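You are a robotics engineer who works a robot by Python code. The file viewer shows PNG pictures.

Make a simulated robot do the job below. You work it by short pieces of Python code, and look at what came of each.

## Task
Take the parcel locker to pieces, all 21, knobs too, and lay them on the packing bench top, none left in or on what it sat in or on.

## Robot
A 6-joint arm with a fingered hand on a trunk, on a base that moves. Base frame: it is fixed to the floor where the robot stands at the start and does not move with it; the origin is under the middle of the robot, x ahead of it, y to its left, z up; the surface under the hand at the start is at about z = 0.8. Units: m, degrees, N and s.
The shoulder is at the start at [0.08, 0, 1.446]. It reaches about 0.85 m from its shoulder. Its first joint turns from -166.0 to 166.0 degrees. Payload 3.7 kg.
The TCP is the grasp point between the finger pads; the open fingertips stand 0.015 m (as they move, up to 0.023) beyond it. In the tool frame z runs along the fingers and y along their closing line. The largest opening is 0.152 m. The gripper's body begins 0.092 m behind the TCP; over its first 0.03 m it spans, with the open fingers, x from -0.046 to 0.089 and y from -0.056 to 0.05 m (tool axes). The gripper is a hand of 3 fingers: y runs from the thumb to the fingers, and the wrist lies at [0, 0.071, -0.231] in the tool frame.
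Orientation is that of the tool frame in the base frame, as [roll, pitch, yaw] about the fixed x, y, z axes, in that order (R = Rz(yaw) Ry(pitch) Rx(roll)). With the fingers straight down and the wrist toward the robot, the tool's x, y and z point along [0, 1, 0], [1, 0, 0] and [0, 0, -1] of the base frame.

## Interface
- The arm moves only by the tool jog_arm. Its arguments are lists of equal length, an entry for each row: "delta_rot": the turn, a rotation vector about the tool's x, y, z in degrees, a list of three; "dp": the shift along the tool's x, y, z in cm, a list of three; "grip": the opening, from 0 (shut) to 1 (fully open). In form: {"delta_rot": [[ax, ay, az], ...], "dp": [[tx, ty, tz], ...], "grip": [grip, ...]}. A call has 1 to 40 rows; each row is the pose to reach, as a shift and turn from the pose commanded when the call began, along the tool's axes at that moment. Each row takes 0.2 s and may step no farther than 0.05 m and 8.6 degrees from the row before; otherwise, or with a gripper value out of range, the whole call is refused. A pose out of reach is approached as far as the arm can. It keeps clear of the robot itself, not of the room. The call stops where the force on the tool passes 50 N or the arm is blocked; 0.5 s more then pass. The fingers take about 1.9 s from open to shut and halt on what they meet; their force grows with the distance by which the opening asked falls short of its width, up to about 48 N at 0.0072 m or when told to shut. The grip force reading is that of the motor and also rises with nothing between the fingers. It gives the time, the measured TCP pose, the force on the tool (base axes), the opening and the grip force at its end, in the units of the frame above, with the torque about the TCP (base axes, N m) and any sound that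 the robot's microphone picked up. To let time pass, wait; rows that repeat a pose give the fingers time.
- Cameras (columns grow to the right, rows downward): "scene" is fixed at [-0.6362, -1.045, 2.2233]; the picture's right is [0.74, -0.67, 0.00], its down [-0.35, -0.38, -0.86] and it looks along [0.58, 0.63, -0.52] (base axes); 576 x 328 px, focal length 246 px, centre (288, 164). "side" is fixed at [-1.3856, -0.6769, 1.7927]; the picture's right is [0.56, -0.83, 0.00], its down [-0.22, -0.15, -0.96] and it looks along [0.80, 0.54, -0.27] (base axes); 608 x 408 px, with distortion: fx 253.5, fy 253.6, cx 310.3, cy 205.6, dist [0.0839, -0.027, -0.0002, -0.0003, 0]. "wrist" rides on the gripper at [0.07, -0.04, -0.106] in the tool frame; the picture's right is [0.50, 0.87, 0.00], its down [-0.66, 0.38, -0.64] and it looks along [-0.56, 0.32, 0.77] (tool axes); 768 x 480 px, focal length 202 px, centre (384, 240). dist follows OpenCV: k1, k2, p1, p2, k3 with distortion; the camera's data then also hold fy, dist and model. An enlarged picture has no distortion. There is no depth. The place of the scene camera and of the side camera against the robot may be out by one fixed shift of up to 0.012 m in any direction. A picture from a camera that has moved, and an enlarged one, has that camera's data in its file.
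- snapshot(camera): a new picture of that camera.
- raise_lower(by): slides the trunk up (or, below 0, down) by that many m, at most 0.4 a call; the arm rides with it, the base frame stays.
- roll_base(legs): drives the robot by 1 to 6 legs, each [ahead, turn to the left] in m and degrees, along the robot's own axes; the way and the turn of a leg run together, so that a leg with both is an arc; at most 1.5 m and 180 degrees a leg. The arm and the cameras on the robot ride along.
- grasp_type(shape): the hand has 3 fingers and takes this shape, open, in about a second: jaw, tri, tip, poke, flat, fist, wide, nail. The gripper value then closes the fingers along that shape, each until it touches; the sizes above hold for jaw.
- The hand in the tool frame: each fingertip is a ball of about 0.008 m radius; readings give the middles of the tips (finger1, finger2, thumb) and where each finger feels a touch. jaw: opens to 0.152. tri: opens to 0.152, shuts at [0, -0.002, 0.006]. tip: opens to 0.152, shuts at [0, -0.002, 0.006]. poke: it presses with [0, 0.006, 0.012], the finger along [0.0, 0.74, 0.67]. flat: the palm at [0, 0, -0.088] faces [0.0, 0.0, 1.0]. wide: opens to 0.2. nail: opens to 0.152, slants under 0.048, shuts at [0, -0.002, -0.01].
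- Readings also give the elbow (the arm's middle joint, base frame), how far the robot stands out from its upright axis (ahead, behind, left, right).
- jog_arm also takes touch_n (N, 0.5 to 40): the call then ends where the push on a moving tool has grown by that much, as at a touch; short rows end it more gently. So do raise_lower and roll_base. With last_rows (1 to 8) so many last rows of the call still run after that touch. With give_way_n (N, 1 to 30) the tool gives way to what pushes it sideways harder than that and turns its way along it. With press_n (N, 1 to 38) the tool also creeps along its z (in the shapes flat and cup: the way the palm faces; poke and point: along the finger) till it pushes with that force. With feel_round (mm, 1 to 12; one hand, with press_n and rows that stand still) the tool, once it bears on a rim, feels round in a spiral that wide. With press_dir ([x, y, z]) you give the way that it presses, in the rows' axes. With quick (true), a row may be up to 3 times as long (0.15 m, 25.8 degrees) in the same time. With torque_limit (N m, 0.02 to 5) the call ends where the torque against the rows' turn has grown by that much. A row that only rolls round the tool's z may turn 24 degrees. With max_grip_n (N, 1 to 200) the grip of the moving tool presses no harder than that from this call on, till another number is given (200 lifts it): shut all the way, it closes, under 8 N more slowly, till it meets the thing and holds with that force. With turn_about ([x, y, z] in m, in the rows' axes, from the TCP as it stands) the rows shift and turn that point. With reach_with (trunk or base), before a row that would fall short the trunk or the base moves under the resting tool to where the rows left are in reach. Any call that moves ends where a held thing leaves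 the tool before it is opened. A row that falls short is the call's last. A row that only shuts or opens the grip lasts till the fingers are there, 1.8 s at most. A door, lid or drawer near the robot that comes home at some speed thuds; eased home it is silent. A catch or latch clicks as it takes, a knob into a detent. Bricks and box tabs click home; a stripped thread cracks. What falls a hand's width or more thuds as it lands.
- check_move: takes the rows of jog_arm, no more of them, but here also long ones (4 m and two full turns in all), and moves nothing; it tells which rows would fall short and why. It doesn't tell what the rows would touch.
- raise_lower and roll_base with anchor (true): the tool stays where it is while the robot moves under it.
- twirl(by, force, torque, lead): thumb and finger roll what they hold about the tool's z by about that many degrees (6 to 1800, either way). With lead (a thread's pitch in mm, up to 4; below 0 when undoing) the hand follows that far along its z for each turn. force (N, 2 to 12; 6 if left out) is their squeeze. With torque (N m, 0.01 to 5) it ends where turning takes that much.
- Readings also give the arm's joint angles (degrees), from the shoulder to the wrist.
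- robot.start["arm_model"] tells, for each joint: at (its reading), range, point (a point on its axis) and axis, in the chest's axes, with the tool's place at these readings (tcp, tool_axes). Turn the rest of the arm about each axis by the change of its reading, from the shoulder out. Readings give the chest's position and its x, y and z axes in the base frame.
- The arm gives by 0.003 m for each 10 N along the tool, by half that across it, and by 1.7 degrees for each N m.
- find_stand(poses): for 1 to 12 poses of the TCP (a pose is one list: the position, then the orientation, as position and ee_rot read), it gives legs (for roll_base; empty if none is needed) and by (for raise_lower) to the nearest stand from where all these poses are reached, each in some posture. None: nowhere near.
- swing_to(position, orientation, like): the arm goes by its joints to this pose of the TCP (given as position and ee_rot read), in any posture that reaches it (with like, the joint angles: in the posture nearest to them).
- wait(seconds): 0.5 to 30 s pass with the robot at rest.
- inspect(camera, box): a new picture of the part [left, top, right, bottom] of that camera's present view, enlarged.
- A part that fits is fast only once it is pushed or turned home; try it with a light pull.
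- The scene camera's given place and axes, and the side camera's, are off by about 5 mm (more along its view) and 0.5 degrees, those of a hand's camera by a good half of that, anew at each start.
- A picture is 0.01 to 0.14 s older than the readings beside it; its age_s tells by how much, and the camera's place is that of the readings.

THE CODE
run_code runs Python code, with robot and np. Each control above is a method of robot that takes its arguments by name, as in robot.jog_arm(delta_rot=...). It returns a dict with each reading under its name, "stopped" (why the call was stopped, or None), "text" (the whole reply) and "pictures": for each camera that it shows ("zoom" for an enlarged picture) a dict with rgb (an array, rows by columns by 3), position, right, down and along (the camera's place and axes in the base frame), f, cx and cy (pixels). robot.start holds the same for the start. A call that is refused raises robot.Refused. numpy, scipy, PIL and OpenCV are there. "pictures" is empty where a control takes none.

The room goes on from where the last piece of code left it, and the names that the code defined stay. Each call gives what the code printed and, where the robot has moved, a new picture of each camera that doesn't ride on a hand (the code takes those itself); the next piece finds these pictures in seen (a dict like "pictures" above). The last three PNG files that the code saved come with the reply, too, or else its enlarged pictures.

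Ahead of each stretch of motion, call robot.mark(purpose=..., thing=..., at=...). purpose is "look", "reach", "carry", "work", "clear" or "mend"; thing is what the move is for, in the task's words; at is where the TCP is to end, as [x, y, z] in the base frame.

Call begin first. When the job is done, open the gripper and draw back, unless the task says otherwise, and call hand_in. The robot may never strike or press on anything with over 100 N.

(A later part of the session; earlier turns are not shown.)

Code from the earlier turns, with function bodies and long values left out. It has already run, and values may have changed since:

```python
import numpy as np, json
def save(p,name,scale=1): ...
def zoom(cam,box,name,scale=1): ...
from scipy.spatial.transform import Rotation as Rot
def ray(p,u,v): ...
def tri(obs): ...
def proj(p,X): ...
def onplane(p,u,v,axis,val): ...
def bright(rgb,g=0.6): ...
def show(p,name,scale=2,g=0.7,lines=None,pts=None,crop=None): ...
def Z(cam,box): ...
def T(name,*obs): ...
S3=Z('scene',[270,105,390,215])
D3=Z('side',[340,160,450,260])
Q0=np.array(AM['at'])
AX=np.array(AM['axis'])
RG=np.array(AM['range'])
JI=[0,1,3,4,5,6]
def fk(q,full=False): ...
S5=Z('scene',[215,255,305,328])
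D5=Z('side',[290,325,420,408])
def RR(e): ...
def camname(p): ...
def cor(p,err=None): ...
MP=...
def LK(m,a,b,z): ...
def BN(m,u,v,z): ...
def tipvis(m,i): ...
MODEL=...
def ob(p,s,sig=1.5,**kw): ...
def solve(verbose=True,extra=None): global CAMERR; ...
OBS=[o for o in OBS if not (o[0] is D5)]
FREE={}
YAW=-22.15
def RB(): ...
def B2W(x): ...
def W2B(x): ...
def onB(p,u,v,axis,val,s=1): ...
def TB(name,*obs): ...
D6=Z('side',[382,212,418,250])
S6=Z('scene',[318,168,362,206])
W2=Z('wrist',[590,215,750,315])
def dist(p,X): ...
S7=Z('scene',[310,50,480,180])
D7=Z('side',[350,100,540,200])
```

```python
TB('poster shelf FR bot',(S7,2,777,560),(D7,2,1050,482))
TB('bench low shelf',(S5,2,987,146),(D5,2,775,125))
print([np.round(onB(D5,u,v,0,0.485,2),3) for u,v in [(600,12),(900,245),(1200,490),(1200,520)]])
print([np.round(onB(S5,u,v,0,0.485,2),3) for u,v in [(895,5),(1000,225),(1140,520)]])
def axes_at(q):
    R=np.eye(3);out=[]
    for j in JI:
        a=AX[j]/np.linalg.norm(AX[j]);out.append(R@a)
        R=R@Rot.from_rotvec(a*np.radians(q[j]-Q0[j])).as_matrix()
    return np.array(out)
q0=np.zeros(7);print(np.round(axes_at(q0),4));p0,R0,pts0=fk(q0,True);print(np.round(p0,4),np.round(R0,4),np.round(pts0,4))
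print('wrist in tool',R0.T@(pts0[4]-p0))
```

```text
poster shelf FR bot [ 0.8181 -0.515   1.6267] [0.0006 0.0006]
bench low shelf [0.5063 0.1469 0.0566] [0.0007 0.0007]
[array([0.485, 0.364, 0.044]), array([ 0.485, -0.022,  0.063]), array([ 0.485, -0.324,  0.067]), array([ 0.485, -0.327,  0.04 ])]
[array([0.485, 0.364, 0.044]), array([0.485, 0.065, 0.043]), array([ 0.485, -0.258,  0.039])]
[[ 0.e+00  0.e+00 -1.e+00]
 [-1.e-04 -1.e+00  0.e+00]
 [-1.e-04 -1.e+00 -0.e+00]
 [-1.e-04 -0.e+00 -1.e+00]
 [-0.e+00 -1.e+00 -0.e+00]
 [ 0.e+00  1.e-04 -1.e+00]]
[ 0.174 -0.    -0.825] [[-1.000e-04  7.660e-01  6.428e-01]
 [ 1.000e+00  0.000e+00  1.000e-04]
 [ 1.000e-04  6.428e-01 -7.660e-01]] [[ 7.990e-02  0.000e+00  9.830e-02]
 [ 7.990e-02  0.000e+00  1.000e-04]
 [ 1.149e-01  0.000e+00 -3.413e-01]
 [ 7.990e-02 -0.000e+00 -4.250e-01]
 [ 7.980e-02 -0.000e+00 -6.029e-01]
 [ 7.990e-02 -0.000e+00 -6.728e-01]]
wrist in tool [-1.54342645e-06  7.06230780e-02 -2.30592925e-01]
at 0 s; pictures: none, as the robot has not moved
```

```python
T0=R0.copy(); WR=np.array([0,0.0706,-0.2306])
U=np.array([1.,0,0]);V=np.array([0,1.,0]);UP=np.array([0,0,1.])
def rz(a): return Rot.from_euler('z',a,degrees=True).as_matrix()
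def ry(a): return Rot.from_euler('y',a,degrees=True).as_matrix()
def rx(a): return Rot.from_euler('x',a,degrees=True).as_matrix()
DOWN=np.array([[0,1.,0],[1,0,0],[0,0,-1]]).T   # tool down, y along +u
def ORI(head=0,pitch=0,roll=0,tilt=0):
    "head: heading of tool y when down (deg from +u); pitch: z swung from down toward that heading; tilt: about tool y; roll: about tool z"
    return rz(head)@ry(-pitch)@DOWN@ry(tilt)@rz(roll)
aU=np.array([0.035,-0.3413]);aF=np.array([-0.035,-0.2616])
def r2(v,q): c,s=np.cos(q),np.sin(q);return np.array([v[0]*c-v[1]*s,v[0]*s+v[1]*c])
def ik(P,R,stand,flip=False):
    "P,R in bench frame; stand=(u,v,heading,chest z)"
    Rc=rz(stand[2]);C=np.array([stand[0],stand[1],stand[3]])
    W=Rc.T@(P+R@WR-C)-[0.0799,0,0];Rl=Rc.T@R
    az=np.arctan2(W[1],W[0]);r=np.hypot(W[0],W[1]);d=np.hypot(r,W[2])
    la,lb=np.linalg.norm(aU),np.linalg.norm(aF)
    c=(d*d-la*la-lb*lb)/(2*la*lb)
    q4=np.arccos(np.clip(c,-1,1))+np.arctan2(aU[1],aU[0])-np.arctan2(aF[1],aF[0])
    s=aU+r2(aF,q4);q2=np.arctan2(W[2],r)-np.arctan2(s[1],s[0])
    Ra=rz(np.degrees(az))@ry(-np.degrees(q2+q4))
    al,be,ga=Rot.from_matrix(Ra.T@Rl@T0.T).as_euler('ZYZ',degrees=True)
    if flip: al,be,ga=(al+360)%360-180,-be,(ga+360)%360-180
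    q=np.array([-np.degrees(az),np.degrees(q2),0,np.degrees(q4),-al,-be,-ga])
    e=r2(aU,q2);S=C+Rc@[0.0799,0,0];E=S+Rc@[e[0]*np.cos(az),e[0]*np.sin(az),e[1]]
    return q,d,S,E
BOX={'bench':([0.485,-0.425,0.0],[1.03,0.707,0.802]),'locker':([0.738,0.19,0.8],[0.931,0.552,1.073]),
     'boxes':([0.974,0.0,1.105],[1.03,0.705,1.35]),'wall':([1.02,-2,0],[1.2,2,2.5]),'pshelf':([0.815,-0.52,1.62],[1.03,0.85,2.0])}
def bd(p,b): return np.linalg.norm(np.maximum(np.maximum(np.array(b[0])-p,p-np.array(b[1])),0))
HS=[((0,-0.012,-0.108),0.045),((0,0.008,-0.108),0.044),((0,0.01,-0.14),0.045),((0,0.04,-0.19),0.04),((0,0.0706,-0.2306),0.05),((0.074,-0.042,-0.113),0.017)]
def clear(P,R,stand):
    q,d,S,E=ik(P,R,stand);W=P+R@WR
    sp=[(P+R@np.array(c),r,'h%d'%i) for i,(c,r) in enumerate(HS)]+[(E+(W-E)*t,0.045,'fore') for t in (.25,.5,.75)]+[(E,0.06,'elbow')]+[(S+(E-S)*t,0.06,'upper') for t in (.5,.75)]
    best=min((bd(c,b)-r,n,k) for c,r,n in sp for k,b in BOX.items())
    El=rz(stand[2]).T@(E-[stand[0],stand[1],0]); col=bd(El,([-0.17,-0.11,0],[-0.05,0.11,2]))-0.06
    if col<best[0]: best=(col,'elbow','column')
    return best
def rep(name,P,R,stand):
    q,d,S,E=ik(np.array(P,float),R,stand);c=clear(np.array(P,float),R,stand)
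    bad=[j+1 for j in JI if not RG[j][0]<=q[j]<=RG[j][1]]
    print('%-14s'%name,np.round(q[JI]).astype(int),'d %.3f'%d,'ez %.2f'%E[2],'clr %.3f %s/%s'%c,'BAD%s'%bad if bad or d>0.603 else '')
LAST=dict(robot.start)
def cur():
    return W2B(LAST['position']),RB().T@RR(LAST['ee_rot'])
def stand():
    c=W2B(LAST['chest position']);ax=LAST['chest axes'][0]
    return (c[0],c[1],np.degrees(np.arctan2(ax[1],ax[0]))-YAW,c[2])
print(stand());rep('now',*cur(),stand())
s=stand()
for zc in (1.446,1.25,1.15):
  for roll in (0,60,-60):
    for k,P in (('k1',[.737,.401,1.007]),('k4',[.737,.341,.88]),('k3',[.737,.401,.88])):
        rep('%s %d %.2f'%(k,roll,zc),P,ORI(0,90,roll),(s[0],s[1],s[2],zc))
print(ORI(0,90,60)@[0.866,0.5,0],ORI(0,90,-60)@[0.866,0.5,0])
r=robot.snapshot(camera='wrist');print(r.keys())
```

```text
(np.float64(-0.0008196428442866316), np.float64(0.0004221203712328041), np.float64(22.15), np.float64(1.4455999999999998))
now            [   2   50   25   -1 -115   -2] d 0.604 ez 1.25 clr 0.138 h4/locker BAD[6]
k1 0 1.45      [-18  51  13 -56 -37  79] d 0.679 ez 1.26 clr 0.064 h0/locker BAD[]
k4 0 1.45      [-13  41  13 -70 -28  92] d 0.728 ez 1.21 clr 0.019 h5/bench BAD[]
k3 0 1.45      [-18  43  13 -66 -33  91] d 0.755 ez 1.22 clr 0.019 h5/bench BAD[]
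k1 60 1.45     [ -13   47   13  178  -11 -112] d 0.668 ez 1.24 clr 0.064 h0/locker BAD[5]
k4 60 1.45     [  -8   37   13  164  -21 -101] d 0.729 ez 1.20 clr 0.027 h0/bench BAD[]
k3 60 1.45     [ -13   39   13  179  -19 -113] d 0.752 ez 1.20 clr 0.027 h0/bench BAD[5]
k1 -60 1.45    [-23  51  13 -77 -74  46] d 0.733 ez 1.26 clr 0.064 h0/locker BAD[]
k4 -60 1.45    [-18  41  13 -82 -69  55] d 0.779 ez 1.21 clr -0.017 h5/bench BAD[]
k3 -60 1.45    [-23  43  13 -79 -72  54] d 0.810 ez 1.22 clr -0.017 h5/bench BAD[]
k1 0 1.25      [-18  58  36 -36 -57  50] d 0.596 ez 1.10 clr 0.064 h0/locker 
k4 0 1.25      [-13  55  13 -51 -35  70] d 0.611 ez 1.08 clr 0.019 h5/bench BAD[]
k3 0 1.25      [-18  56  13 -51 -40  72] d 0.644 ez 1.09 clr 0.019 h5/bench BAD[]
k1 60 1.25     [-13  46  53   1 -28  65] d 0.571 ez 1.04 clr 0.064 h0/locker 
k4 60 1.25     [ -8  44  29  76  -6 -12] d 0.602 ez 1.03 clr 0.027 h0/bench 
k3 60 1.25     [ -13   52   13  176   -6 -110] d 0.629 ez 1.07 clr 0.027 h0/bench BAD[5]
k1 -60 1.25    [-23  65  13 -73 -78  32] d 0.646 ez 1.14 clr 0.064 h0/locker BAD[]
k4 -60 1.25    [-18  54  13 -77 -71  42] d 0.662 ez 1.08 clr -0.017 h5/bench BAD[]
k3 -60 1.25    [-23  55  13 -75 -75  42] d 0.697 ez 1.09 clr -0.017 h5/bench BAD[]
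k1 0 1.15      [-18  60  51 -31 -73  39] d 0.575 ez 1.01 clr 0.064 h0/locker 
k4 0 1.15      [-13  46  55 -31 -60  41] d 0.569 ez 0.94 clr 0.019 h5/bench 
k3 0 1.15      [-18  60  25 -40 -51  57] d 0.604 ez 1.01 clr 0.019 h5/bench BAD[]
k1 60 1.15     [-13  50  67   1 -45  66] d 0.543 ez 0.96 clr 0.064 h0/locker 
k4 60 1.15     [ -8  38  63  12 -30  54] d 0.552 ez 0.90 clr 0.027 h0/bench 
k3 60 1.15     [-13  46  47   1 -22  65] d 0.582 ez 0.94 clr 0.027 h0/bench 
k1 -60 1.15    [-23  74  13 -71 -81  23] d 0.621 ez 1.09 clr 0.064 h0/locker BAD[]
k4 -60 1.15    [-18  62  13 -75 -73  34] d 0.617 ez 1.02 clr -0.017 h5/bench BAD[]
k3 -60 1.15    [-23  63  13 -73 -77  34] d 0.655 ez 1.03 clr -0.017 h5/bench BAD[]
[ 2.22039720e-16 -1.27018922e-05  9.99978000e-01] [-1.11017417e-16  8.66012702e-01 -4.99978000e-01]
dict_keys(['stopped', 'text', 'taken', 'pictures'])
at 0 s; pictures: none, as the robot has not moved
```

```python
for sK in [(0.08,0.15,62,1.27),(0.08,0.15,62,1.2),(0.1,0.2,62,1.22),(0.1,0.1,45,1.22)]:
    print(sK)
    for k,P in (('k1',[.737,.401,1.007]),('k4',[.737,.341,.88])):
        for roll in (-40,0,30,60,100,140):
            rep('%s %d'%(k,roll),P,ORI(0,90,roll),sK)
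    rep('place',[.62,.14,.82],ORI(0,55,60),sK);rep('place',[.54,.14,.82],ORI(0,55,60),sK)
s1=(0.2,0.37,0,1.446)
for h in (90,120,150,165,-150,-120,-90):
    rep('nutR %d'%h,[.8975,.2226,1.09],ORI(h),s1);rep('nutL %d'%h,[.8975,.52,1.09],ORI(h),s1)
```

```text
(0.08, 0.15, 62, 1.27)
k1 -40         [ 32  29  85 -50 -77   6] d 0.496 ez 0.99 clr 0.064 h0/locker 
k1 0           [ 37  26  93 -20 -73  23] d 0.470 ez 0.98 clr 0.064 h0/locker 
k1 30          [ 42  24  95   2 -63  35] d 0.462 ez 0.97 clr 0.064 h0/locker 
k1 60          [ 45  21  94  25 -47  43] d 0.466 ez 0.96 clr 0.064 h0/locker 
k1 100         [ 46  19  87  71 -25  31] d 0.489 ez 0.96 clr 0.064 h0/locker 
k1 140         [ 43  20  76 161 -25 -26] d 0.520 ez 0.96 clr 0.064 h0/locker 
k4 -40         [ 39  22  68 -54 -57  21] d 0.540 ez 0.97 clr -0.017 h5/bench 
k4 0           [ 45  19  77 -18 -49  23] d 0.517 ez 0.96 clr 0.019 h5/bench 
k4 30          [ 50  17  78  14 -40  21] d 0.516 ez 0.95 clr 0.023 h0/bench 
k4 60          [ 53  17  73  54 -32   7] d 0.530 ez 0.95 clr 0.027 h0/bench 
k4 100         [ 55  19  58 119 -37 -23] d 0.562 ez 0.96 clr 0.016 h4/bench 
k4 140         [ 51  26  36 162 -60 -30] d 0.595 ez 0.98 clr -0.026 h4/bench 
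place          [ 85  11  95  43 -91  27] d 0.464 ez 0.94 clr 0.030 h0/bench 
place          [ 91   0 110  45 -97  25] d 0.410 ez 0.93 clr 0.039 h0/bench 
(0.08, 0.15, 62, 1.2)
k1 -40         [ 32  34  93 -48 -86  -4] d 0.471 ez 0.93 clr 0.064 h0/locker 
k1 0           [ 37  32 100 -19 -85  18] d 0.446 ez 0.93 clr 0.064 h0/locker 
k1 30          [ 42  29 103   2 -76  35] d 0.436 ez 0.92 clr 0.064 h0/locker 
k1 60          [ 45  26 103  21 -60  49] d 0.436 ez 0.91 clr 0.064 h0/locker 
k1 100         [ 46  22  98  49 -32  57] d 0.454 ez 0.90 clr 0.064 h0/locker 
k1 140         [ 43  21  90 139 -12  -2] d 0.480 ez 0.89 clr 0.064 h0/locker 
k4 -40         [ 39  22  83 -48 -67   7] d 0.499 ez 0.90 clr -0.017 h5/bench 
k4 0           [ 45  20  91 -15 -63  18] d 0.477 ez 0.89 clr 0.019 h5/bench 
k4 30          [ 50  18  91  11 -54  25] d 0.475 ez 0.89 clr 0.023 h0/bench 
k4 60          [ 53  17  88  40 -43  25] d 0.486 ez 0.88 clr 0.027 h0/bench 
k4 100         [ 55  16  78  95 -32   6] d 0.514 ez 0.88 clr 0.016 h4/bench 
k4 140         [ 51  18  66 155 -39 -19] d 0.545 ez 0.89 clr -0.026 h4/bench 
place          [  85   15  106   44 -101   37] d 0.424 ez 0.88 clr 0.030 h0/bench 
place          [  91    3  121   47 -108   36] d 0.364 ez 0.86 clr 0.039 h0/bench 
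(0.1, 0.2, 62, 1.22)
k1 -40         [ 37  26 102 -45 -84  -8] d 0.438 ez 0.93 clr 0.064 h0/locker 
k1 0           [ 43  25 108 -15 -85  14] d 0.416 ez 0.93 clr 0.064 h0/locker 
k1 30          [ 48  23 110   7 -76  31] d 0.410 ez 0.92 clr 0.064 h0/locker 
k1 60          [ 51  20 108  28 -61  43] d 0.415 ez 0.91 clr 0.064 h0/locker 
k1 100         [ 53  16 102  58 -36  49] d 0.437 ez 0.90 clr 0.064 h0/locker 
k1 140         [ 49  15  95 129 -17  10] d 0.463 ez 0.90 clr 0.064 h0/locker 
k4 -40         [ 45  15  89 -45 -63   4] d 0.481 ez 0.90 clr -0.017 h5/bench 
k4 0           [ 51  14  95 -10 -60  12] d 0.462 ez 0.90 clr 0.019 h5/bench 
k4 30          [ 57  13  95  18 -54  16] d 0.464 ez 0.90 clr 0.023 h0/bench 
k4 60          [ 61  12  90  48 -46  16] d 0.479 ez 0.89 clr 0.027 h0/bench 
k4 100         [ 62  12  80  98 -40   3] d 0.510 ez 0.89 clr 0.016 h4/bench 
k4 140         [ 58  14  68 149 -44 -12] d 0.540 ez 0.90 clr -0.026 h4/bench 
place          [  93   14  102   47 -103   28] d 0.438 ez 0.90 clr 0.030 h0/bench 
place          [ 101    4  116   50 -111   26] d 0.385 ez 0.88 clr 0.039 h0/bench 
(0.1, 0.1, 45, 1.22)
k1 -40         [  5  33  89 -54 -89   4] d 0.481 ez 0.95 clr 0.064 h0/locker 
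k1 0           [ 10  30  99 -26 -85  27] d 0.450 ez 0.94 clr 0.064 h0/locker 
k1 30          [ 14  26 103  -7 -73  44] d 0.435 ez 0.93 clr 0.064 h0/locker 
k1 60          [ 17  22 103  10 -55  58] d 0.433 ez 0.92 clr 0.064 h0/locker 
k1 100         [ 18  19  98  33 -24  68] d 0.451 ez 0.91 clr 0.064 h0/locker 
k1 140         [  15   19   89 -175  -12  -54] d 0.483 ez 0.91 clr 0.064 h0/locker BAD[5]
k4 -40         [ 12  21  81 -53 -72  17] d 0.507 ez 0.91 clr -0.017 h5/bench 
k4 0           [ 17  17  90 -24 -63  30] d 0.479 ez 0.90 clr 0.019 h5/bench 
k4 30          [ 22  15  92   0 -51  37] d 0.472 ez 0.90 clr 0.023 h0/bench 
k4 60          [ 26  12  90  28 -35  37] d 0.480 ez 0.89 clr 0.027 h0/bench 
k4 100         [ 27  12  80 102 -22  -3] d 0.510 ez 0.89 clr 0.016 h4/bench 
k4 140         [ 23  15  66 171 -39 -37] d 0.545 ez 0.90 clr -0.026 h4/bench BAD[5]
place          [ 60   4 115  41 -96  41] d 0.387 ez 0.88 clr 0.030 h0/bench 
place          [ 65  -8 129  43 -99  39] d 0.330 ez 0.88 clr 0.039 h0/bench 
nutR 90        [  7  73  13 -40 -83 -93] d 0.635 ez 1.38 clr 0.027 h4/boxes BAD[]
nutL 90        [ -20   73   13  -38 -100  -73] d 0.668 ez 1.38 clr 0.027 h4/boxes BAD[]
nutR 120       [   8   66   29  -32  -70 -124] d 0.602 ez 1.34 clr 0.026 h0/boxes 
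nutL 120       [-20  73  13 -40 -81 -95] d 0.632 ez 1.38 clr 0.026 h0/boxes BAD[]
nutR 150       [  11   57   47  -13  -66 -160] d 0.581 ez 1.29 clr 0.021 h0/boxes 
nutL 150       [ -18   64   31  -31  -70 -127] d 0.600 ez 1.33 clr 0.021 h0/boxes 
nutR 165       [  13   56   49   -1  -65 -178] d 0.578 ez 1.28 clr 0.020 h0/boxes BAD[7]
nutL 165       [ -17   59   42  -22  -68 -146] d 0.588 ez 1.30 clr 0.020 h0/boxes 
nutR -150      [ 18  64  32  31 -70 128] d 0.599 ez 1.33 clr -0.014 h5/boxes 
nutL -150      [-12  57  47  13 -66 160] d 0.582 ez 1.29 clr -0.014 h5/boxes 
nutR -120      [ 20  73  13  40 -80  95] d 0.631 ez 1.38 clr -0.017 h5/boxes BAD[]
nutL -120      [ -9  66  28  32 -70 124] d 0.602 ez 1.34 clr -0.017 h5/boxes 
nutR -90       [  19   73   13   38 -100   73] d 0.667 ez 1.38 clr -0.014 h5/boxes BAD[]
nutL -90       [ -7  73  13  40 -82  93] d 0.635 ez 1.38 clr -0.014 h5/boxes BAD[]
at 0 s; pictures: none, as the robot has not moved
```

```python
from scipy.spatial.transform import Slerp
GRIP=[1.0]
def upd(r,quiet=False):
    global LAST
    if 'position' in r: LAST=dict(LAST);LAST.update({k:v for k,v in r.items() if k!='pictures'})
    P,R=cur()
    if not quiet:
        extra=[l for l in r['text'].split('\n') if not l.startswith(('time','position','ee_rot','force:','moment','width','finger_force','shape','fingertips','joint angles','elbow','trunk travel','robot x','stands out','chest'))]
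        print('t %.1f'%LAST['time'],'P',np.round(P,4),'z',np.round(R[:,2],3),'y',np.round(R[:,1],3),'F',np.round(W2B(LAST['force']),1),'M',np.round(W2B(LAST['moment']),2),'w',LAST['width'],'ff',LAST['finger_force'],'q',np.round(np.array(LAST['joint angles'])[JI]).astype(int),'stand',np.round(stand(),3),'stopped',r.get('stopped'),extra)
    return r
def wp(P,R,g=None,v=0.22,w=38.): return (np.array(P,float),R,g,v,w)
def traj(wps,start=None,g0=None,win=0.5):
    P,R=start or cur();g=GRIP[0] if g0 is None else g0
    dt=0.02;Ps=[P];Rs=[Rot.from_matrix(R).as_quat()];Gs=[g]
    for P1,R1,g1,v,w in wps:
        g1=g if g1 is None else g1
        rv=Rot.from_matrix(R.T@R1).as_rotvec()
        Tt=max(np.linalg.norm(P1-P)/v,np.degrees(np.linalg.norm(rv))/w,abs(g1-g)*1.9,dt)
        n=int(np.ceil(Tt/dt));s=np.arange(1,n+1)/n
        Ps+=list(P+(P1-P)*s[:,None]);Rs+=list((Rot.from_matrix(R)*Rot.from_rotvec(rv*s[:,None])).as_quat());Gs+=list(g+(g1-g)*s)
        P,R,g=P1,R1,g1
    Q=np.array(Rs)
    for i in range(1,len(Q)):
        if Q[i]@Q[i-1]<0: Q[i]*=-1
    A=np.c_[np.array(Ps),Q,Gs];k=max(int(win/dt),1)
    A=np.r_[np.repeat(A[:1],k-1,0),A,np.repeat(A[-1:],k-1,0)]
    A=np.stack([np.convolve(A[:,j],np.ones(k)/k,'valid') for j in range(8)],1)
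    n=int(np.ceil((len(A)-1)*dt/0.2));idx=np.linspace(0,len(A)-1,n+1)[1:]
    A=np.stack([np.interp(idx,np.arange(len(A)),A[:,j]) for j in range(8)],1)
    return [(a[:3],Rot.from_quat(a[3:7]).as_matrix(),float(np.clip(a[7],0,1))) for a in A]
def check(tr,s=None,verbose=False,held=None):
    s=s or stand();qs=[];ds=[];cs=[]
    for P,R,g in tr:
        q,d,S,E=ik(P,R,s);qs.append(q[JI]);ds.append(d);cs.append(clear(P,R,s))
        if verbose: print(np.round(P,3),np.round(q[JI]).astype(int),'%.3f'%d,'%.3f %s/%s'%cs[-1])
    qs=np.array(qs);lo=qs.min(0);hi=qs.max(0);step=np.abs(np.diff(qs,axis=0)).max(0) if len(qs)>1 else np.zeros(6)
    ok=bool((lo>=RG[JI,0]+1).all() and (hi<=RG[JI,1]-1).all() and max(ds)<0.6035 and step.max()<40)
    i=int(np.argmin([c[0] for c in cs]))
    print('rows',len(tr),'OK' if ok else 'NOT OK','lo',np.round(lo).astype(int),'hi',np.round(hi).astype(int),'step',np.round(step).astype(int),'dmax %.3f'%max(ds),'clr %.3f %s/%s'%cs[i],'@',i)
    return ok and cs[i][0]>0
def rows(tr):
    P0,R0_=cur()
    return dict(delta_rot=[np.degrees(Rot.from_matrix(R0_.T@R).as_rotvec()).round(3).tolist() for P,R,g in tr],
                dp=[(100*R0_.T@(P-P0)).round(3).tolist() for P,R,g in tr],grip=[round(g,4) for P,R,g in tr])
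def run(tr,force=False,quiet=False,**kw):
    if not check(tr) and not force: raise RuntimeError('path not ok')
    n=int(np.ceil(len(tr)/40));k=int(np.ceil(len(tr)/n))
    for i in range(0,len(tr),k):
        part=tr[i:i+k];r=upd(robot.jog_arm(**rows(part),**kw),quiet);GRIP[0]=part[-1][2]
        if r['stopped']: break
    return r
def go(*wps,win=0.5,**kw): return run(traj(wps,win=win),**kw)
def mark(purpose,thing,P): robot.mark(purpose=purpose,thing=thing,at=B2W(P).round(3).tolist())
def G(w): return w/0.152
def arc(s,L,t):
    th=np.radians(t);ch=L if abs(t)<1e-6 else 2*L/th*np.sin(th/2);a=np.radians(s[2]+t/2)
    return (s[0]+ch*np.cos(a),s[1]+ch*np.sin(a),s[2]+t,s[3])
def carried(s0,s1,P,R):
    M=rz(s1[2]-s0[2]);return np.array([s1[0],s1[1],s1[3]])+M@(P-[s0[0],s0[1],s0[3]]),M@R
sK=arc(stand(),0.108,38);print(sK)
stt=carried(stand(),sK,*cur());print(stt[0])
tr=traj([wp([0.62,0.37,1.02],ORI(0,90,45),G(0.055))],start=stt);check(tr,sK,True)
for zc in (1.4,1.3,1.22): rep('anch',tr[-1][0],tr[-1][1],sK[:3]+(zc,))
```

```text
(np.float64(0.07902091978118345), np.float64(0.07019427212671117), np.float64(60.15), np.float64(1.4455999999999998))
[0.35997084 0.52902983 0.9228    ]
[0.363 0.527 0.924] [   2   47   33   -1 -118   -1] 0.599 0.215 h1/bench
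[0.372 0.522 0.927] [   3   41   46    0 -122    0] 0.583 0.216 h1/bench
[0.386 0.513 0.933] [   6   35   59    1 -124    3] 0.560 0.217 h1/bench
[0.401 0.504 0.938] [   8   30   70    2 -124    6] 0.537 0.217 h0/bench
[0.416 0.495 0.944] [  10   26   78    3 -122    9] 0.515 0.215 h0/bench
[0.431 0.486 0.949] [  12   22   85    4 -119   11] 0.496 0.213 h0/bench
[0.445 0.477 0.955] [  14   19   90    5 -115   14] 0.479 0.209 elbow/column
[0.46  0.468 0.96 ] [  16   16   94    6 -111   16] 0.465 0.191 elbow/column
[0.475 0.459 0.966] [  18   13   98    7 -105   19] 0.453 0.174 elbow/column
[0.49  0.45  0.971] [ 20  10 100   7 -99  21] 0.445 0.159 elbow/column
[0.505 0.44  0.977] [ 21   8 102   8 -92  23] 0.440 0.145 elbow/column
[0.52  0.431 0.982] [ 23   6 102   8 -84  26] 0.438 0.133 elbow/column
[0.534 0.422 0.988] [ 24   4 102   8 -76  29] 0.439 0.123 elbow/column
[0.549 0.413 0.994] [ 25   3 101   8 -68  31] 0.443 0.116 elbow/column
[0.564 0.404 0.999] [ 26   2  99   7 -59  35] 0.451 0.113 elbow/column
[0.579 0.395 1.005] [ 26   2  96   6 -50  39] 0.460 0.112 elbow/column
[0.594 0.386 1.01 ] [ 26   2  92   4 -41  44] 0.472 0.114 elbow/column
[0.608 0.377 1.015] [ 26   4  88   0 -33  51] 0.485 0.120 elbow/column
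[0.617 0.372 1.019] [ 26   5  85  -4 -28  57] 0.494 0.125 elbow/column
[0.62 0.37 1.02] [ 26   5  84  -6 -26  59] 0.497 0.127 elbow/column
rows 20 NOT OK lo [   2    2   33   -6 -124   -1] hi [ 26  47 102   8 -26  59] step [ 2  6 13  4  9  7] dmax 0.599 clr 0.112 elbow/column @ 15
anch           [ 26   4  95  -5 -36  58] d 0.463 ez 1.06 clr 0.125 elbow/column 
anch           [ 26   8 113  -3 -58  56] d 0.398 ez 0.97 clr 0.144 elbow/column 
anch           [ 26  15 122  -3 -75  55] d 0.358 ez 0.90 clr 0.165 h0/bench
at 0 s; pictures: none, as the robot has not moved
```

```python
def fkB(q,s):
    p,R=fk(q);Rc=rz(s[2]);return np.array([s[0],s[1],s[3]])+Rc@p,Rc@R
def jw(A,Bp,g=None,s=None,n=12,g0=None,v=0.22,w=38.):
    "waypoints on the joint-space line from pose A to pose Bp"
    s=s or stand();qa=ik(A[0],A[1],s)[0];qb=ik(np.array(Bp[0],float),Bp[1],s)[0];out=[]
    pa,Ra=fkB(qa,s);pb,Rb=fkB(qb,s);ea=A[0]-pa;eb=np.array(Bp[0],float)-pb
    g0=GRIP[0] if g0 is None else g0
    for i in range(1,n+1):
        t=i/n;p,R=fkB(qa+(qb-qa)*t,s)
        out.append(wp(p+ea*(1-t)+eb*t,R if i<n else Bp[1],None if g is None else g0+(g-g0)*t,v,w))
    return out
mark('reach','knob of door 1',[0.62,0.385,1.015])
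upd(robot.roll_base(legs=[[0.108,38]]))
upd(robot.grasp_type(shape='tip'));print(LAST['fingertips'])
tr=traj(jw(cur(),([0.62,0.385,1.015],ORI(0,90,45)),G(0.055)));check(tr,verbose=True)
```

```text
t 2.3 P [0.364  0.5256 0.9238] z [ 0.001  0.002 -1.   ] y [0.504 0.864 0.002] F [ 0.5 -0.1 -0.6] M [ 0.02 -0.   -0.02] w 0.1518 ff 0.2 q [   2   51   24   -1 -115   -2] stand [ 0.079  0.067 59.748  1.446] stopped None []
t 3.2 P [0.3641 0.5259 0.9219] z [-0. -0. -1.] y [ 0.504  0.864 -0.   ] F [ 0.   0.  -0.3] M [-0.01 -0.    0.02] w 0.1518 ff 0.2 q [   2   51   24   -1 -115   -2] stand [ 0.08   0.068 59.756  1.446] stopped None []
[[0.0722, 0.0421, 0.006], [-0.0729, 0.0419, 0.0057], [-0.0003, -0.0848, 0.0058]]
[0.369 0.527 0.919] [   2   51   23   -1 -113   -1] 0.605 0.208 h1/bench
[0.383 0.529 0.911] [   3   49   26   -2 -110    1] 0.604 0.198 h1/bench
[0.405 0.531 0.9  ] [   4   47   29   -2 -106    5] 0.602 0.182 h1/bench
[0.428 0.533 0.891] [   5   44   32   -3 -101    8] 0.599 0.166 h0/bench
[0.45  0.533 0.884] [  6  42  35  -3 -97  12] 0.597 0.150 h0/bench
[0.472 0.532 0.88 ] [  7  40  38  -4 -92  15] 0.594 0.136 h0/bench
[0.493 0.53  0.879] [  8  37  41  -4 -87  19] 0.590 0.124 h0/bench
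[0.513 0.526 0.88 ] [ 10  35  44  -5 -82  22] 0.586 0.115 h0/bench
[0.531 0.52  0.883] [ 11  33  47  -5 -78  26] 0.582 0.108 h0/bench
[0.548 0.514 0.888] [ 12  30  50  -6 -73  30] 0.577 0.103 h0/bench
[0.564 0.505 0.895] [ 13  28  53  -7 -68  33] 0.572 0.101 h0/bench
[0.577 0.496 0.903] [ 14  26  56  -7 -63  37] 0.566 0.101 h0/bench
[0.589 0.485 0.913] [ 15  23  59  -8 -59  40] 0.560 0.103 h0/bench
[0.599 0.473 0.925] [ 16  21  62  -8 -54  44] 0.553 0.107 h0/bench
[0.608 0.46  0.938] [ 18  18  66  -9 -49  47] 0.547 0.113 h0/bench
[0.614 0.446 0.952] [ 19  16  69  -9 -44  51] 0.539 0.120 h0/bench
[0.618 0.43  0.968] [ 20  13  72 -10 -39  55] 0.531 0.128 h0/bench
[0.621 0.414 0.984] [ 21  11  75 -10 -34  59] 0.522 0.139 h0/bench
[0.621 0.399 1.001] [ 22   9  78 -11 -29  62] 0.514 0.149 elbow/column
[0.62  0.389 1.011] [ 23   7  80 -12 -26  65] 0.509 0.141 elbow/column
[0.62  0.385 1.015] [ 23   7  81 -12 -25  66] 0.507 0.138 elbow/column
rows 21 NOT OK lo [   2    7   23  -12 -113   -1] hi [ 23  51  81  -1 -25  66] step [1 3 3 1 5 4] dmax 0.605 clr 0.101 h0/bench @ 10
at 3 s; pictures: scene, side
```

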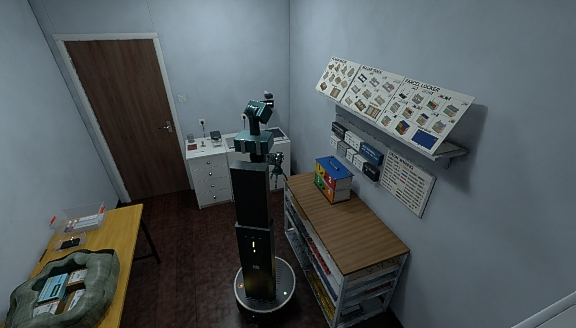

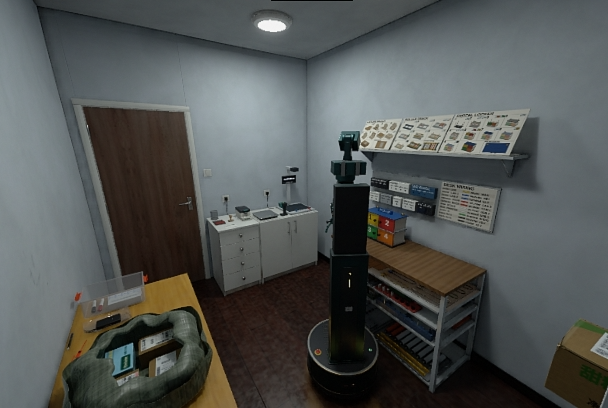

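```python
def WS(): return robot.snapshot(camera='wrist')['pictures']['wrist']
Wa=WS()
w=jw(cur(),([0.63,0.39,1.015],ORI(0,90,45)),G(0.055));z0=cur()[0][2]
for i,x in enumerate(w):
    t=(i+1)/len(w);x[0][2]=max(x[0][2],z0+(1.015-z0)*t*t)
tr=traj(w);check(tr,verbose=False)
qs=np.array([ik(P,R,stand())[0] for P,R,g in tr]);print(qs[:,5].round(0))
if qs[:,5].min()>-115:
    run(tr,force=True)
    upd(robot.raise_lower(by=-0.22,anchor=True))
    Wb=WS();show(Wb,'b.png',1.6,pts=[MODEL[k](MP) for k in ('k1','k2','k3','k4')])
show(Wa,'a.png',1.6);print(LAST['fingertips'])
```

```text
rows 21 NOT OK lo [   2    9   26  -11 -115   -1] hi [ 24  50  78  -1 -25  65] step [1 3 7 1 7 4] dmax 0.604 clr 0.147 h0/bench @ 14
[-114. -115. -114. -112. -109. -105. -101.  -96.  -91.  -86.  -80.  -75.
  -69.  -63.  -56.  -50.  -43.  -36.  -30.  -26.  -25.]
[[0.0722, 0.0421, 0.006], [-0.0729, 0.0419, 0.0057], [-0.0003, -0.0848, 0.0058]]
at 3 s; pictures: a.png
```

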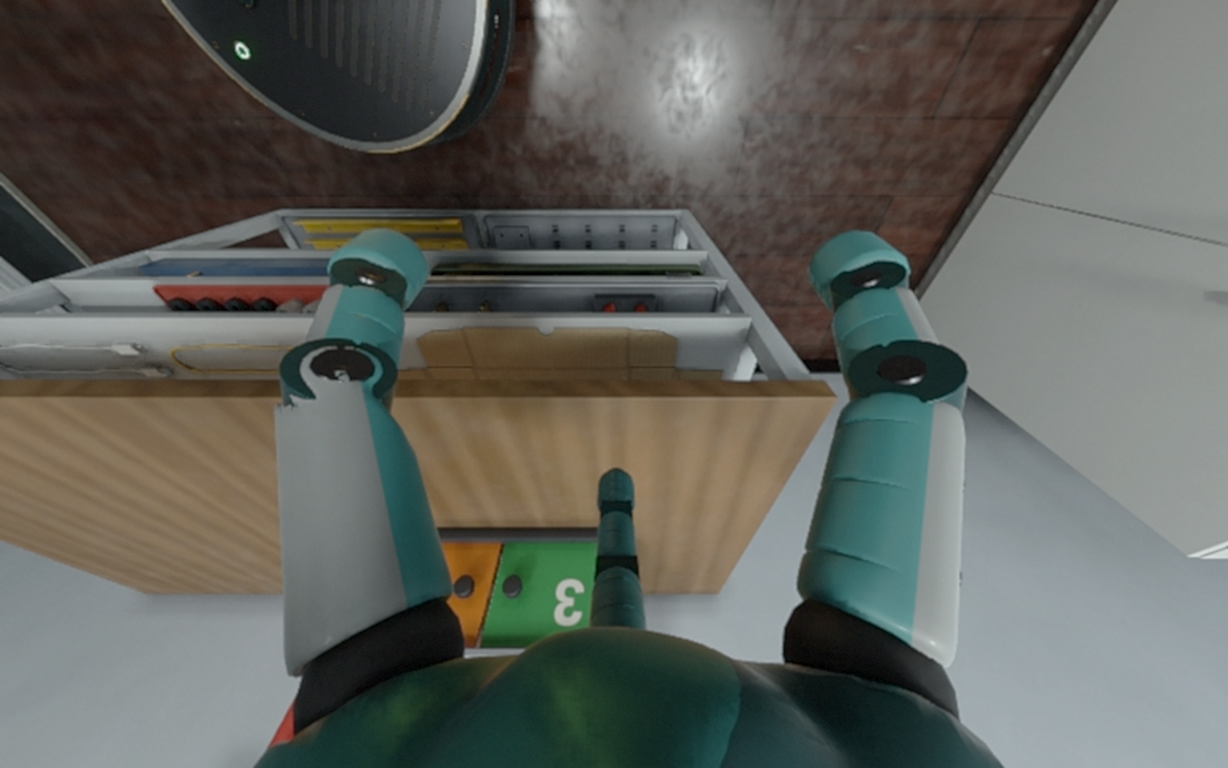

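```python
Wa1=Z('wrist',[240,225,560,425]);show(Wa1,'a.png',1.6)
w=jw(cur(),([0.63,0.39,1.015],ORI(0,90,45)),G(0.055));z0=cur()[0][2]
for i,x in enumerate(w):
    t=(i+1)/len(w);x[0][2]=max(x[0][2],z0-0.008+(1.023-z0)*t*t)
tr=traj(w)
qs=np.array([ik(P,R,stand())[0] for P,R,g in tr]);print(qs[:,5].round(1))
if qs[:,5].min()>-115:
    run(tr,force=True)
    upd(robot.raise_lower(by=-0.22,anchor=True))
    Wb=WS();show(cor(Wb),'b.png',1.6,pts=[MODEL[k](MP) for k in ('k1','k2','k3','k4')])
print(LAST['fingertips'])
```

```text
[-113.8 -113.7 -112.2 -109.8 -106.8 -103.2  -99.1  -94.6  -89.7  -84.5
  -79.1  -73.5  -67.6  -61.7  -55.6  -49.2  -42.7  -36.1  -29.9  -25.9
  -24.5]
rows 21 NOT OK lo [   2    9   25  -11 -114   -1] hi [ 24  50  78  -1 -25  65] step [1 3 7 1 7 4] dmax 0.604 clr 0.143 h0/bench @ 13
t 7.9 P [0.6299 0.3872 1.015 ] z [1.    0.    0.002] y [-0.002 -0.707  0.707] F [-0.4 -0.1 -1. ] M [-0.02  0.03  0.02] w 0.0547 ff 0.0 q [ 24   8  79 -11 -25  65] stand [ 0.08   0.068 59.756  1.446] stopped None ["joints allow a turn about the tool's z of: [20.0, -130.0]"]
t 11.7 P [0.6291 0.3877 1.0153] z [1.    0.    0.002] y [-0.002 -0.706  0.708] F [0.  0.8 0.3] M [-0.02 -0.01 -0.02] w 0.0547 ff 0.1 q [ 24  17 117  -5 -71  56] stand [ 0.078  0.068 59.756  1.226] stopped None []
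[[0.0308, 0.018, 0.0058], [-0.031, 0.0182, 0.0059], [-0.0004, -0.0364, 0.0058]]
at 12 s; pictures: scene, side, a.png, b.png
```

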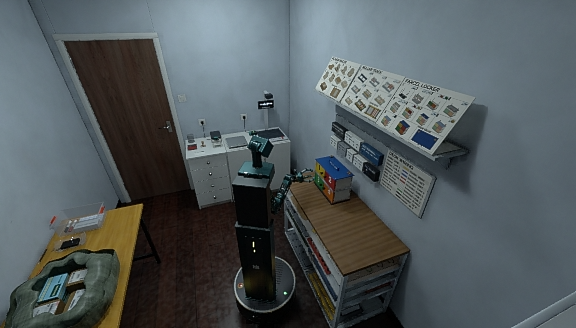

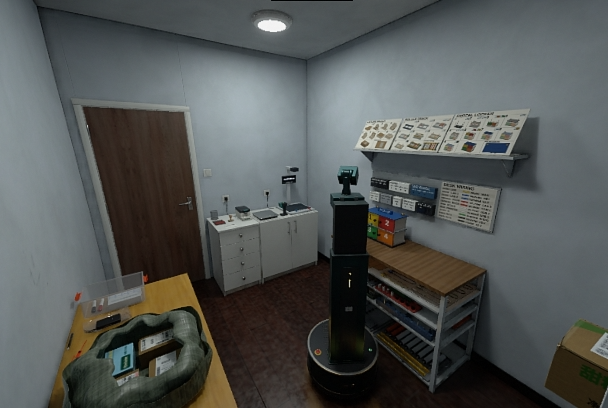

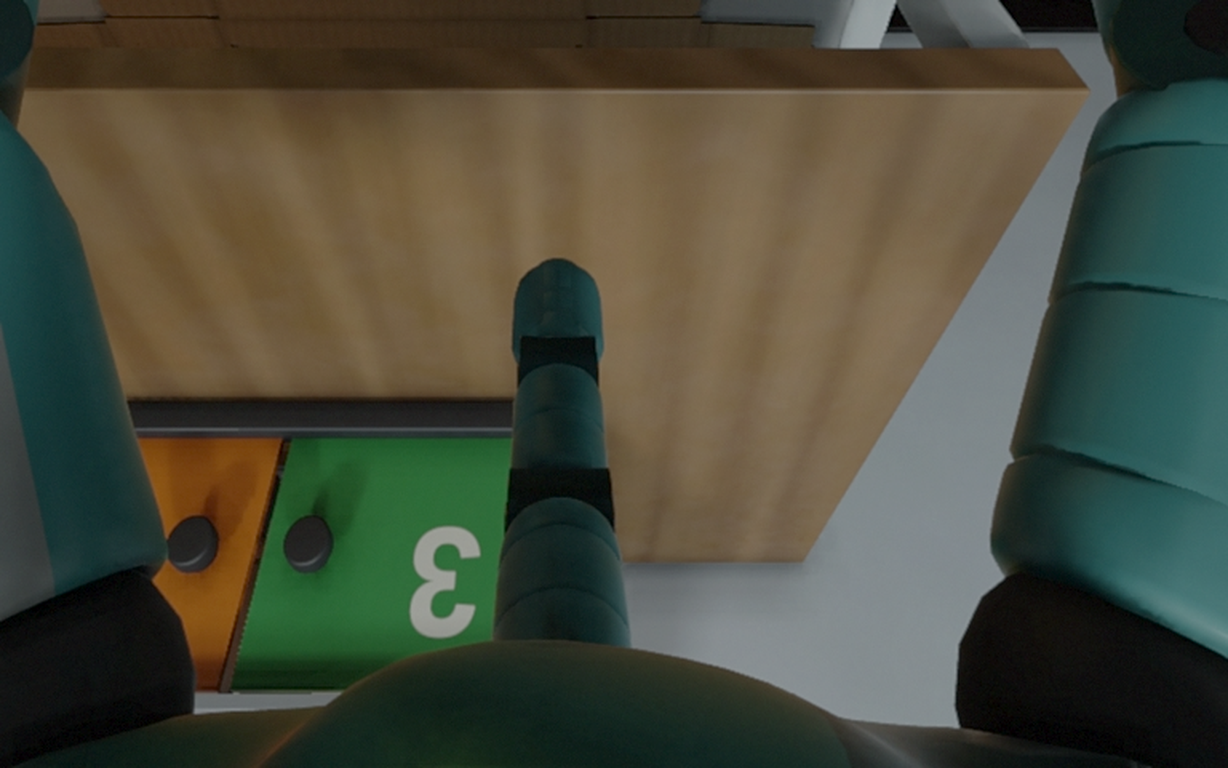

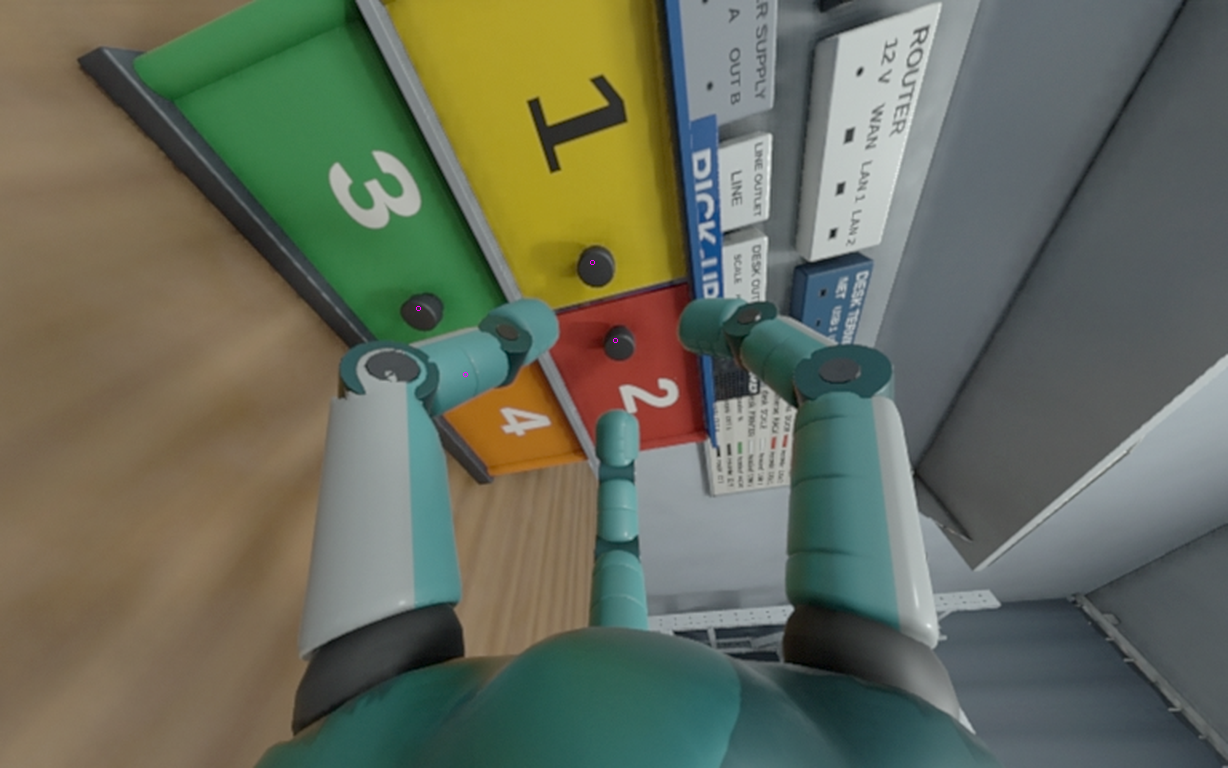

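```python
Wb1=Z('wrist',[240,140,420,240]);show(Wb1,'a.png',1.6)
Wb2=Z('wrist',[30,0,190,100]);show(Wb2,'b.png',1.6)
Wb3=Z('wrist',[280,90,560,330]);show(Wb3,'c.png',1.6)
```

```text
at 12 s; pictures: a.png, b.png, c.png
```

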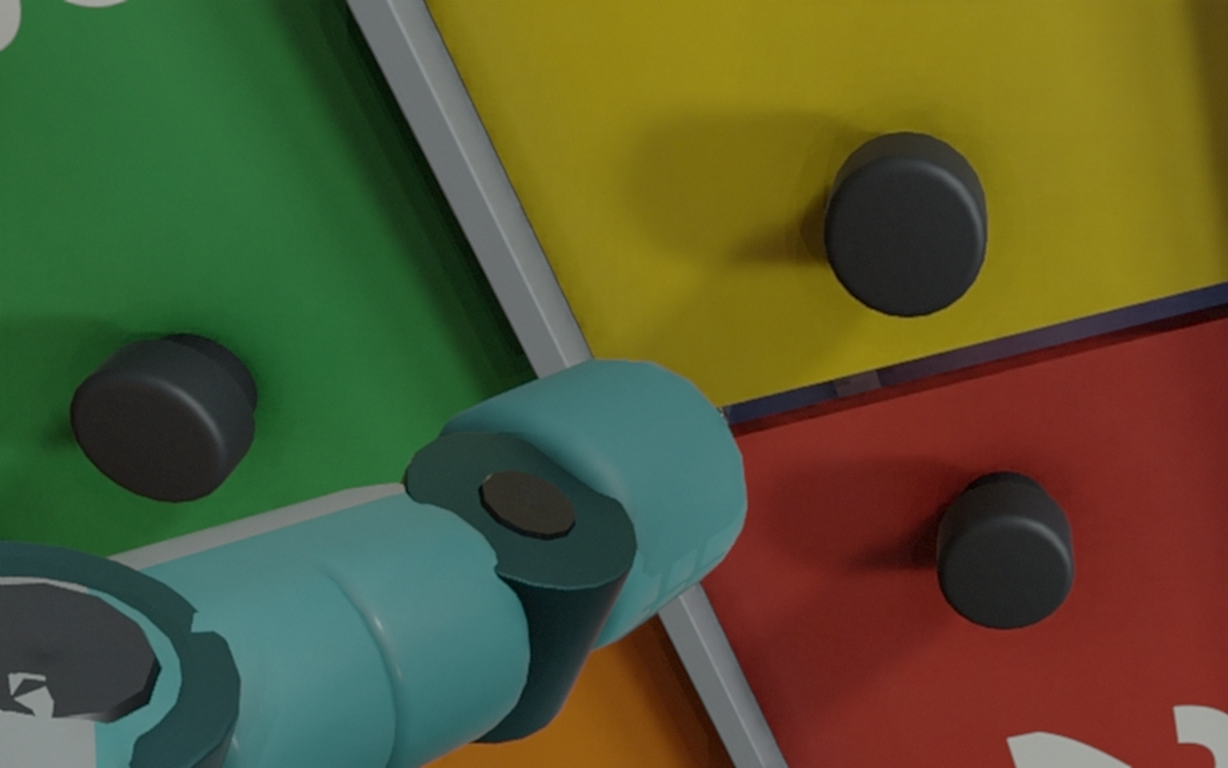

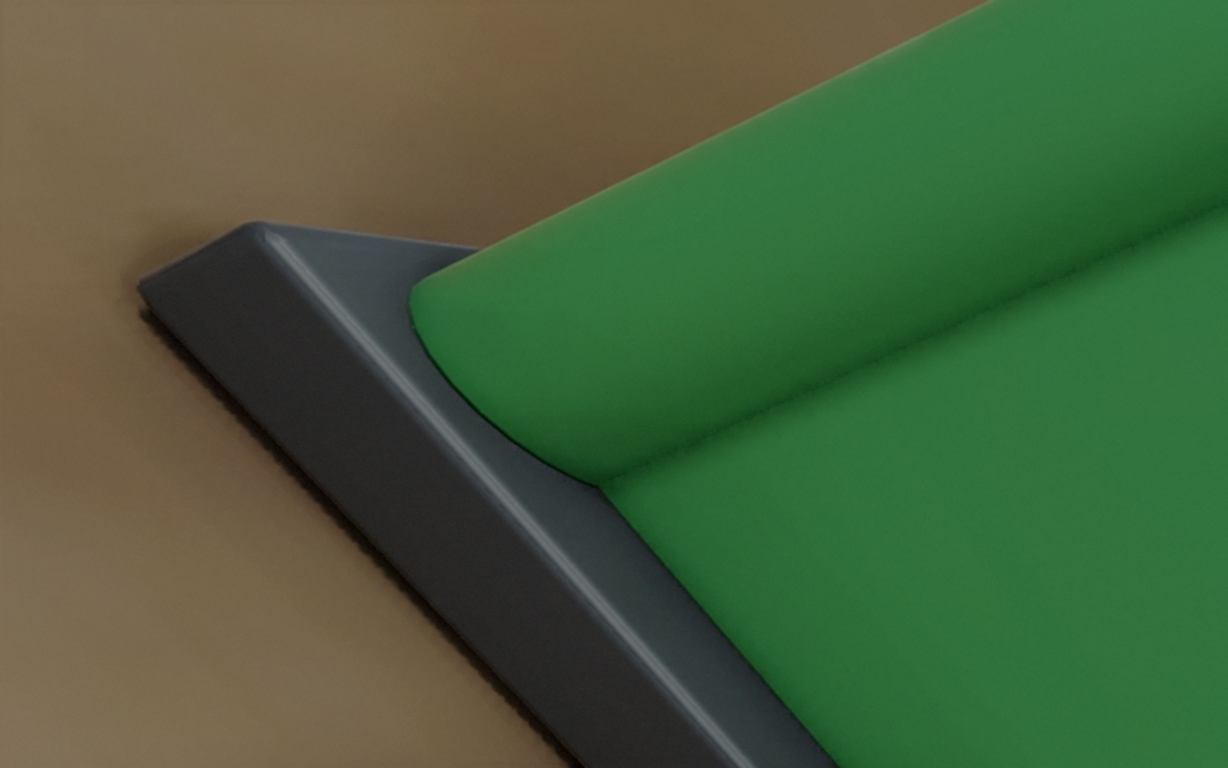

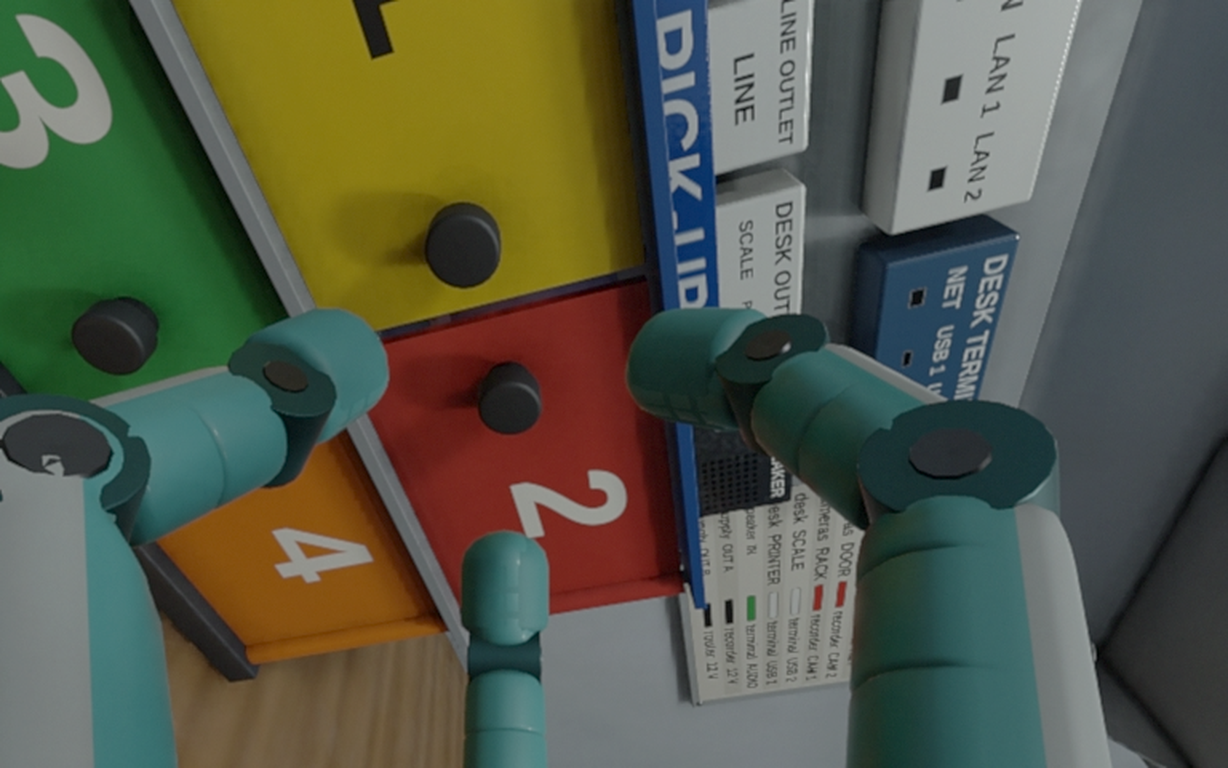

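```python
MODEL['bBL']=lambda m:BN(m,m['bu1'],m['bv1'],m['zb'])
ob(Wb1,1.6,k1=(904,238),k2=(1005,573),k3=(147,438),sig=5)
ob(Wb2,1.6,baseFLb=(135,288),baseFLt=(258,220),sig=8)
ob(Wb3,1.6,baseFRb=(230,681),baseFRt=(256,678),roofFR=(704,608),f_post=(697,703),sig=3)
ob(Wa1,1.6,bFL=(1090,90),bBL=(804,562),k3=(304,547),k4=(188,546),sig=3)
ob(Wa,1.6,bBR=(147,594),f_light=(242,49),sig=2)
ob(W2,1.5,k3=(795,229),k4=(229,410),sig=6)
solve()
for k in ['roofFR','roofBR','roofFL','nutR','nutL','pinR','pinL','k1','k2','k3','k4','sgRt','sgLt','bFR','bBR','bFL','bBL','baseFRb','baseFLb','baseBRb']:
    print(k,np.round(W2B(MODEL[k](MP)),4))
```

```text
rms 5.682600560619114
{'scene': [0.0088, 0.0041, -0.0024, -0.2057, 0.16, -0.0338], 'side': [0.0028, 0.0009, 0.0014, -0.1733, -0.2733, -0.0152], 'wrist': [-0.0001, -0.0034, 0.0015, -0.0387, -0.0317, -0.1483]}
{'yaw': -21.7712, 'ox': 0.9073, 'oy': 0.0294, 'zb': 0.8036, 'ra0': -0.095, 'ra1': 0.095, 'rb': 0.1804, 'zr': 1.0741, 'na': 0.0632, 'nb': 0.1481, 'zn': 1.0912, 'pa': -0.0823, 'pb': 0.1678, 'ba0': -0.0926, 'ba1': 0.0969, 'bb': 0.1795, 'zbt': 0.8207, 'ka': -0.1025, 'kb': 0.0298, 'zk0': 0.8815, 'zk1': 1.0084, 'sa0': -0.0936, 'sa1': 0.0958, 'sb': 0.1797, 'zs': 0.9465, 'ga': -0.0047, 'gb': 0.0791, 'zg': 1.1076, 'byaw': -22.1815, 'bu0': 0.4838, 'bu1': 1.0258, 'bv0': -0.4249, 'bv1': 0.7325, 'te': 0.0026}
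  out scene roofFL [-1.2 -1.7]
  out scene baseFRb [-1.1  2.6]
  out side sgRb [-1.2  1.6]
  out wrist bBR [-1.6  2.6]
  out scene f_post [2.2 0.6]
  out scene bFL [-0.7 -2.4]
  out scene f_light [ 42.  -25.2]
  out wrist f_light [54.5 12.5]
  out wrist bBL [-0.6  2.2]
  out wrist k3 [ 0.9 -1.9]
  out wrist f_light [ -9.8 -49.6]
roofFR [0.7354 0.1883 1.0741]
roofBR [0.9255 0.1896 1.0741]
roofFL [0.733  0.5492 1.0741]
nutR [0.8934 0.2217 1.0912]
nutL [0.8914 0.5178 1.0912]
pinR [0.7481 0.201  1.0741]
pinL [0.7459 0.5366 1.0741]
k1 [0.7265 0.3985 1.0084]
k2 [0.7269 0.3389 1.0084]
k3 [0.7265 0.3985 0.8815]
k4 [0.7269 0.3389 0.8815]
sgRt [0.825  0.2903 1.1076]
sgLt [0.824  0.4484 1.1076]
bFR [ 0.4836 -0.4251  0.8036]
bBR [ 1.0256 -0.4254  0.8036]
bFL [0.4842 0.7322 0.8036]
bBL [1.0262 0.7319 0.8036]
baseFRb [0.7378 0.1892 0.8036]
baseFLb [0.7355 0.5483 0.8036]
baseBRb [0.9274 0.1905 0.8036]
at 12 s; pictures: none, as the robot has not moved
```

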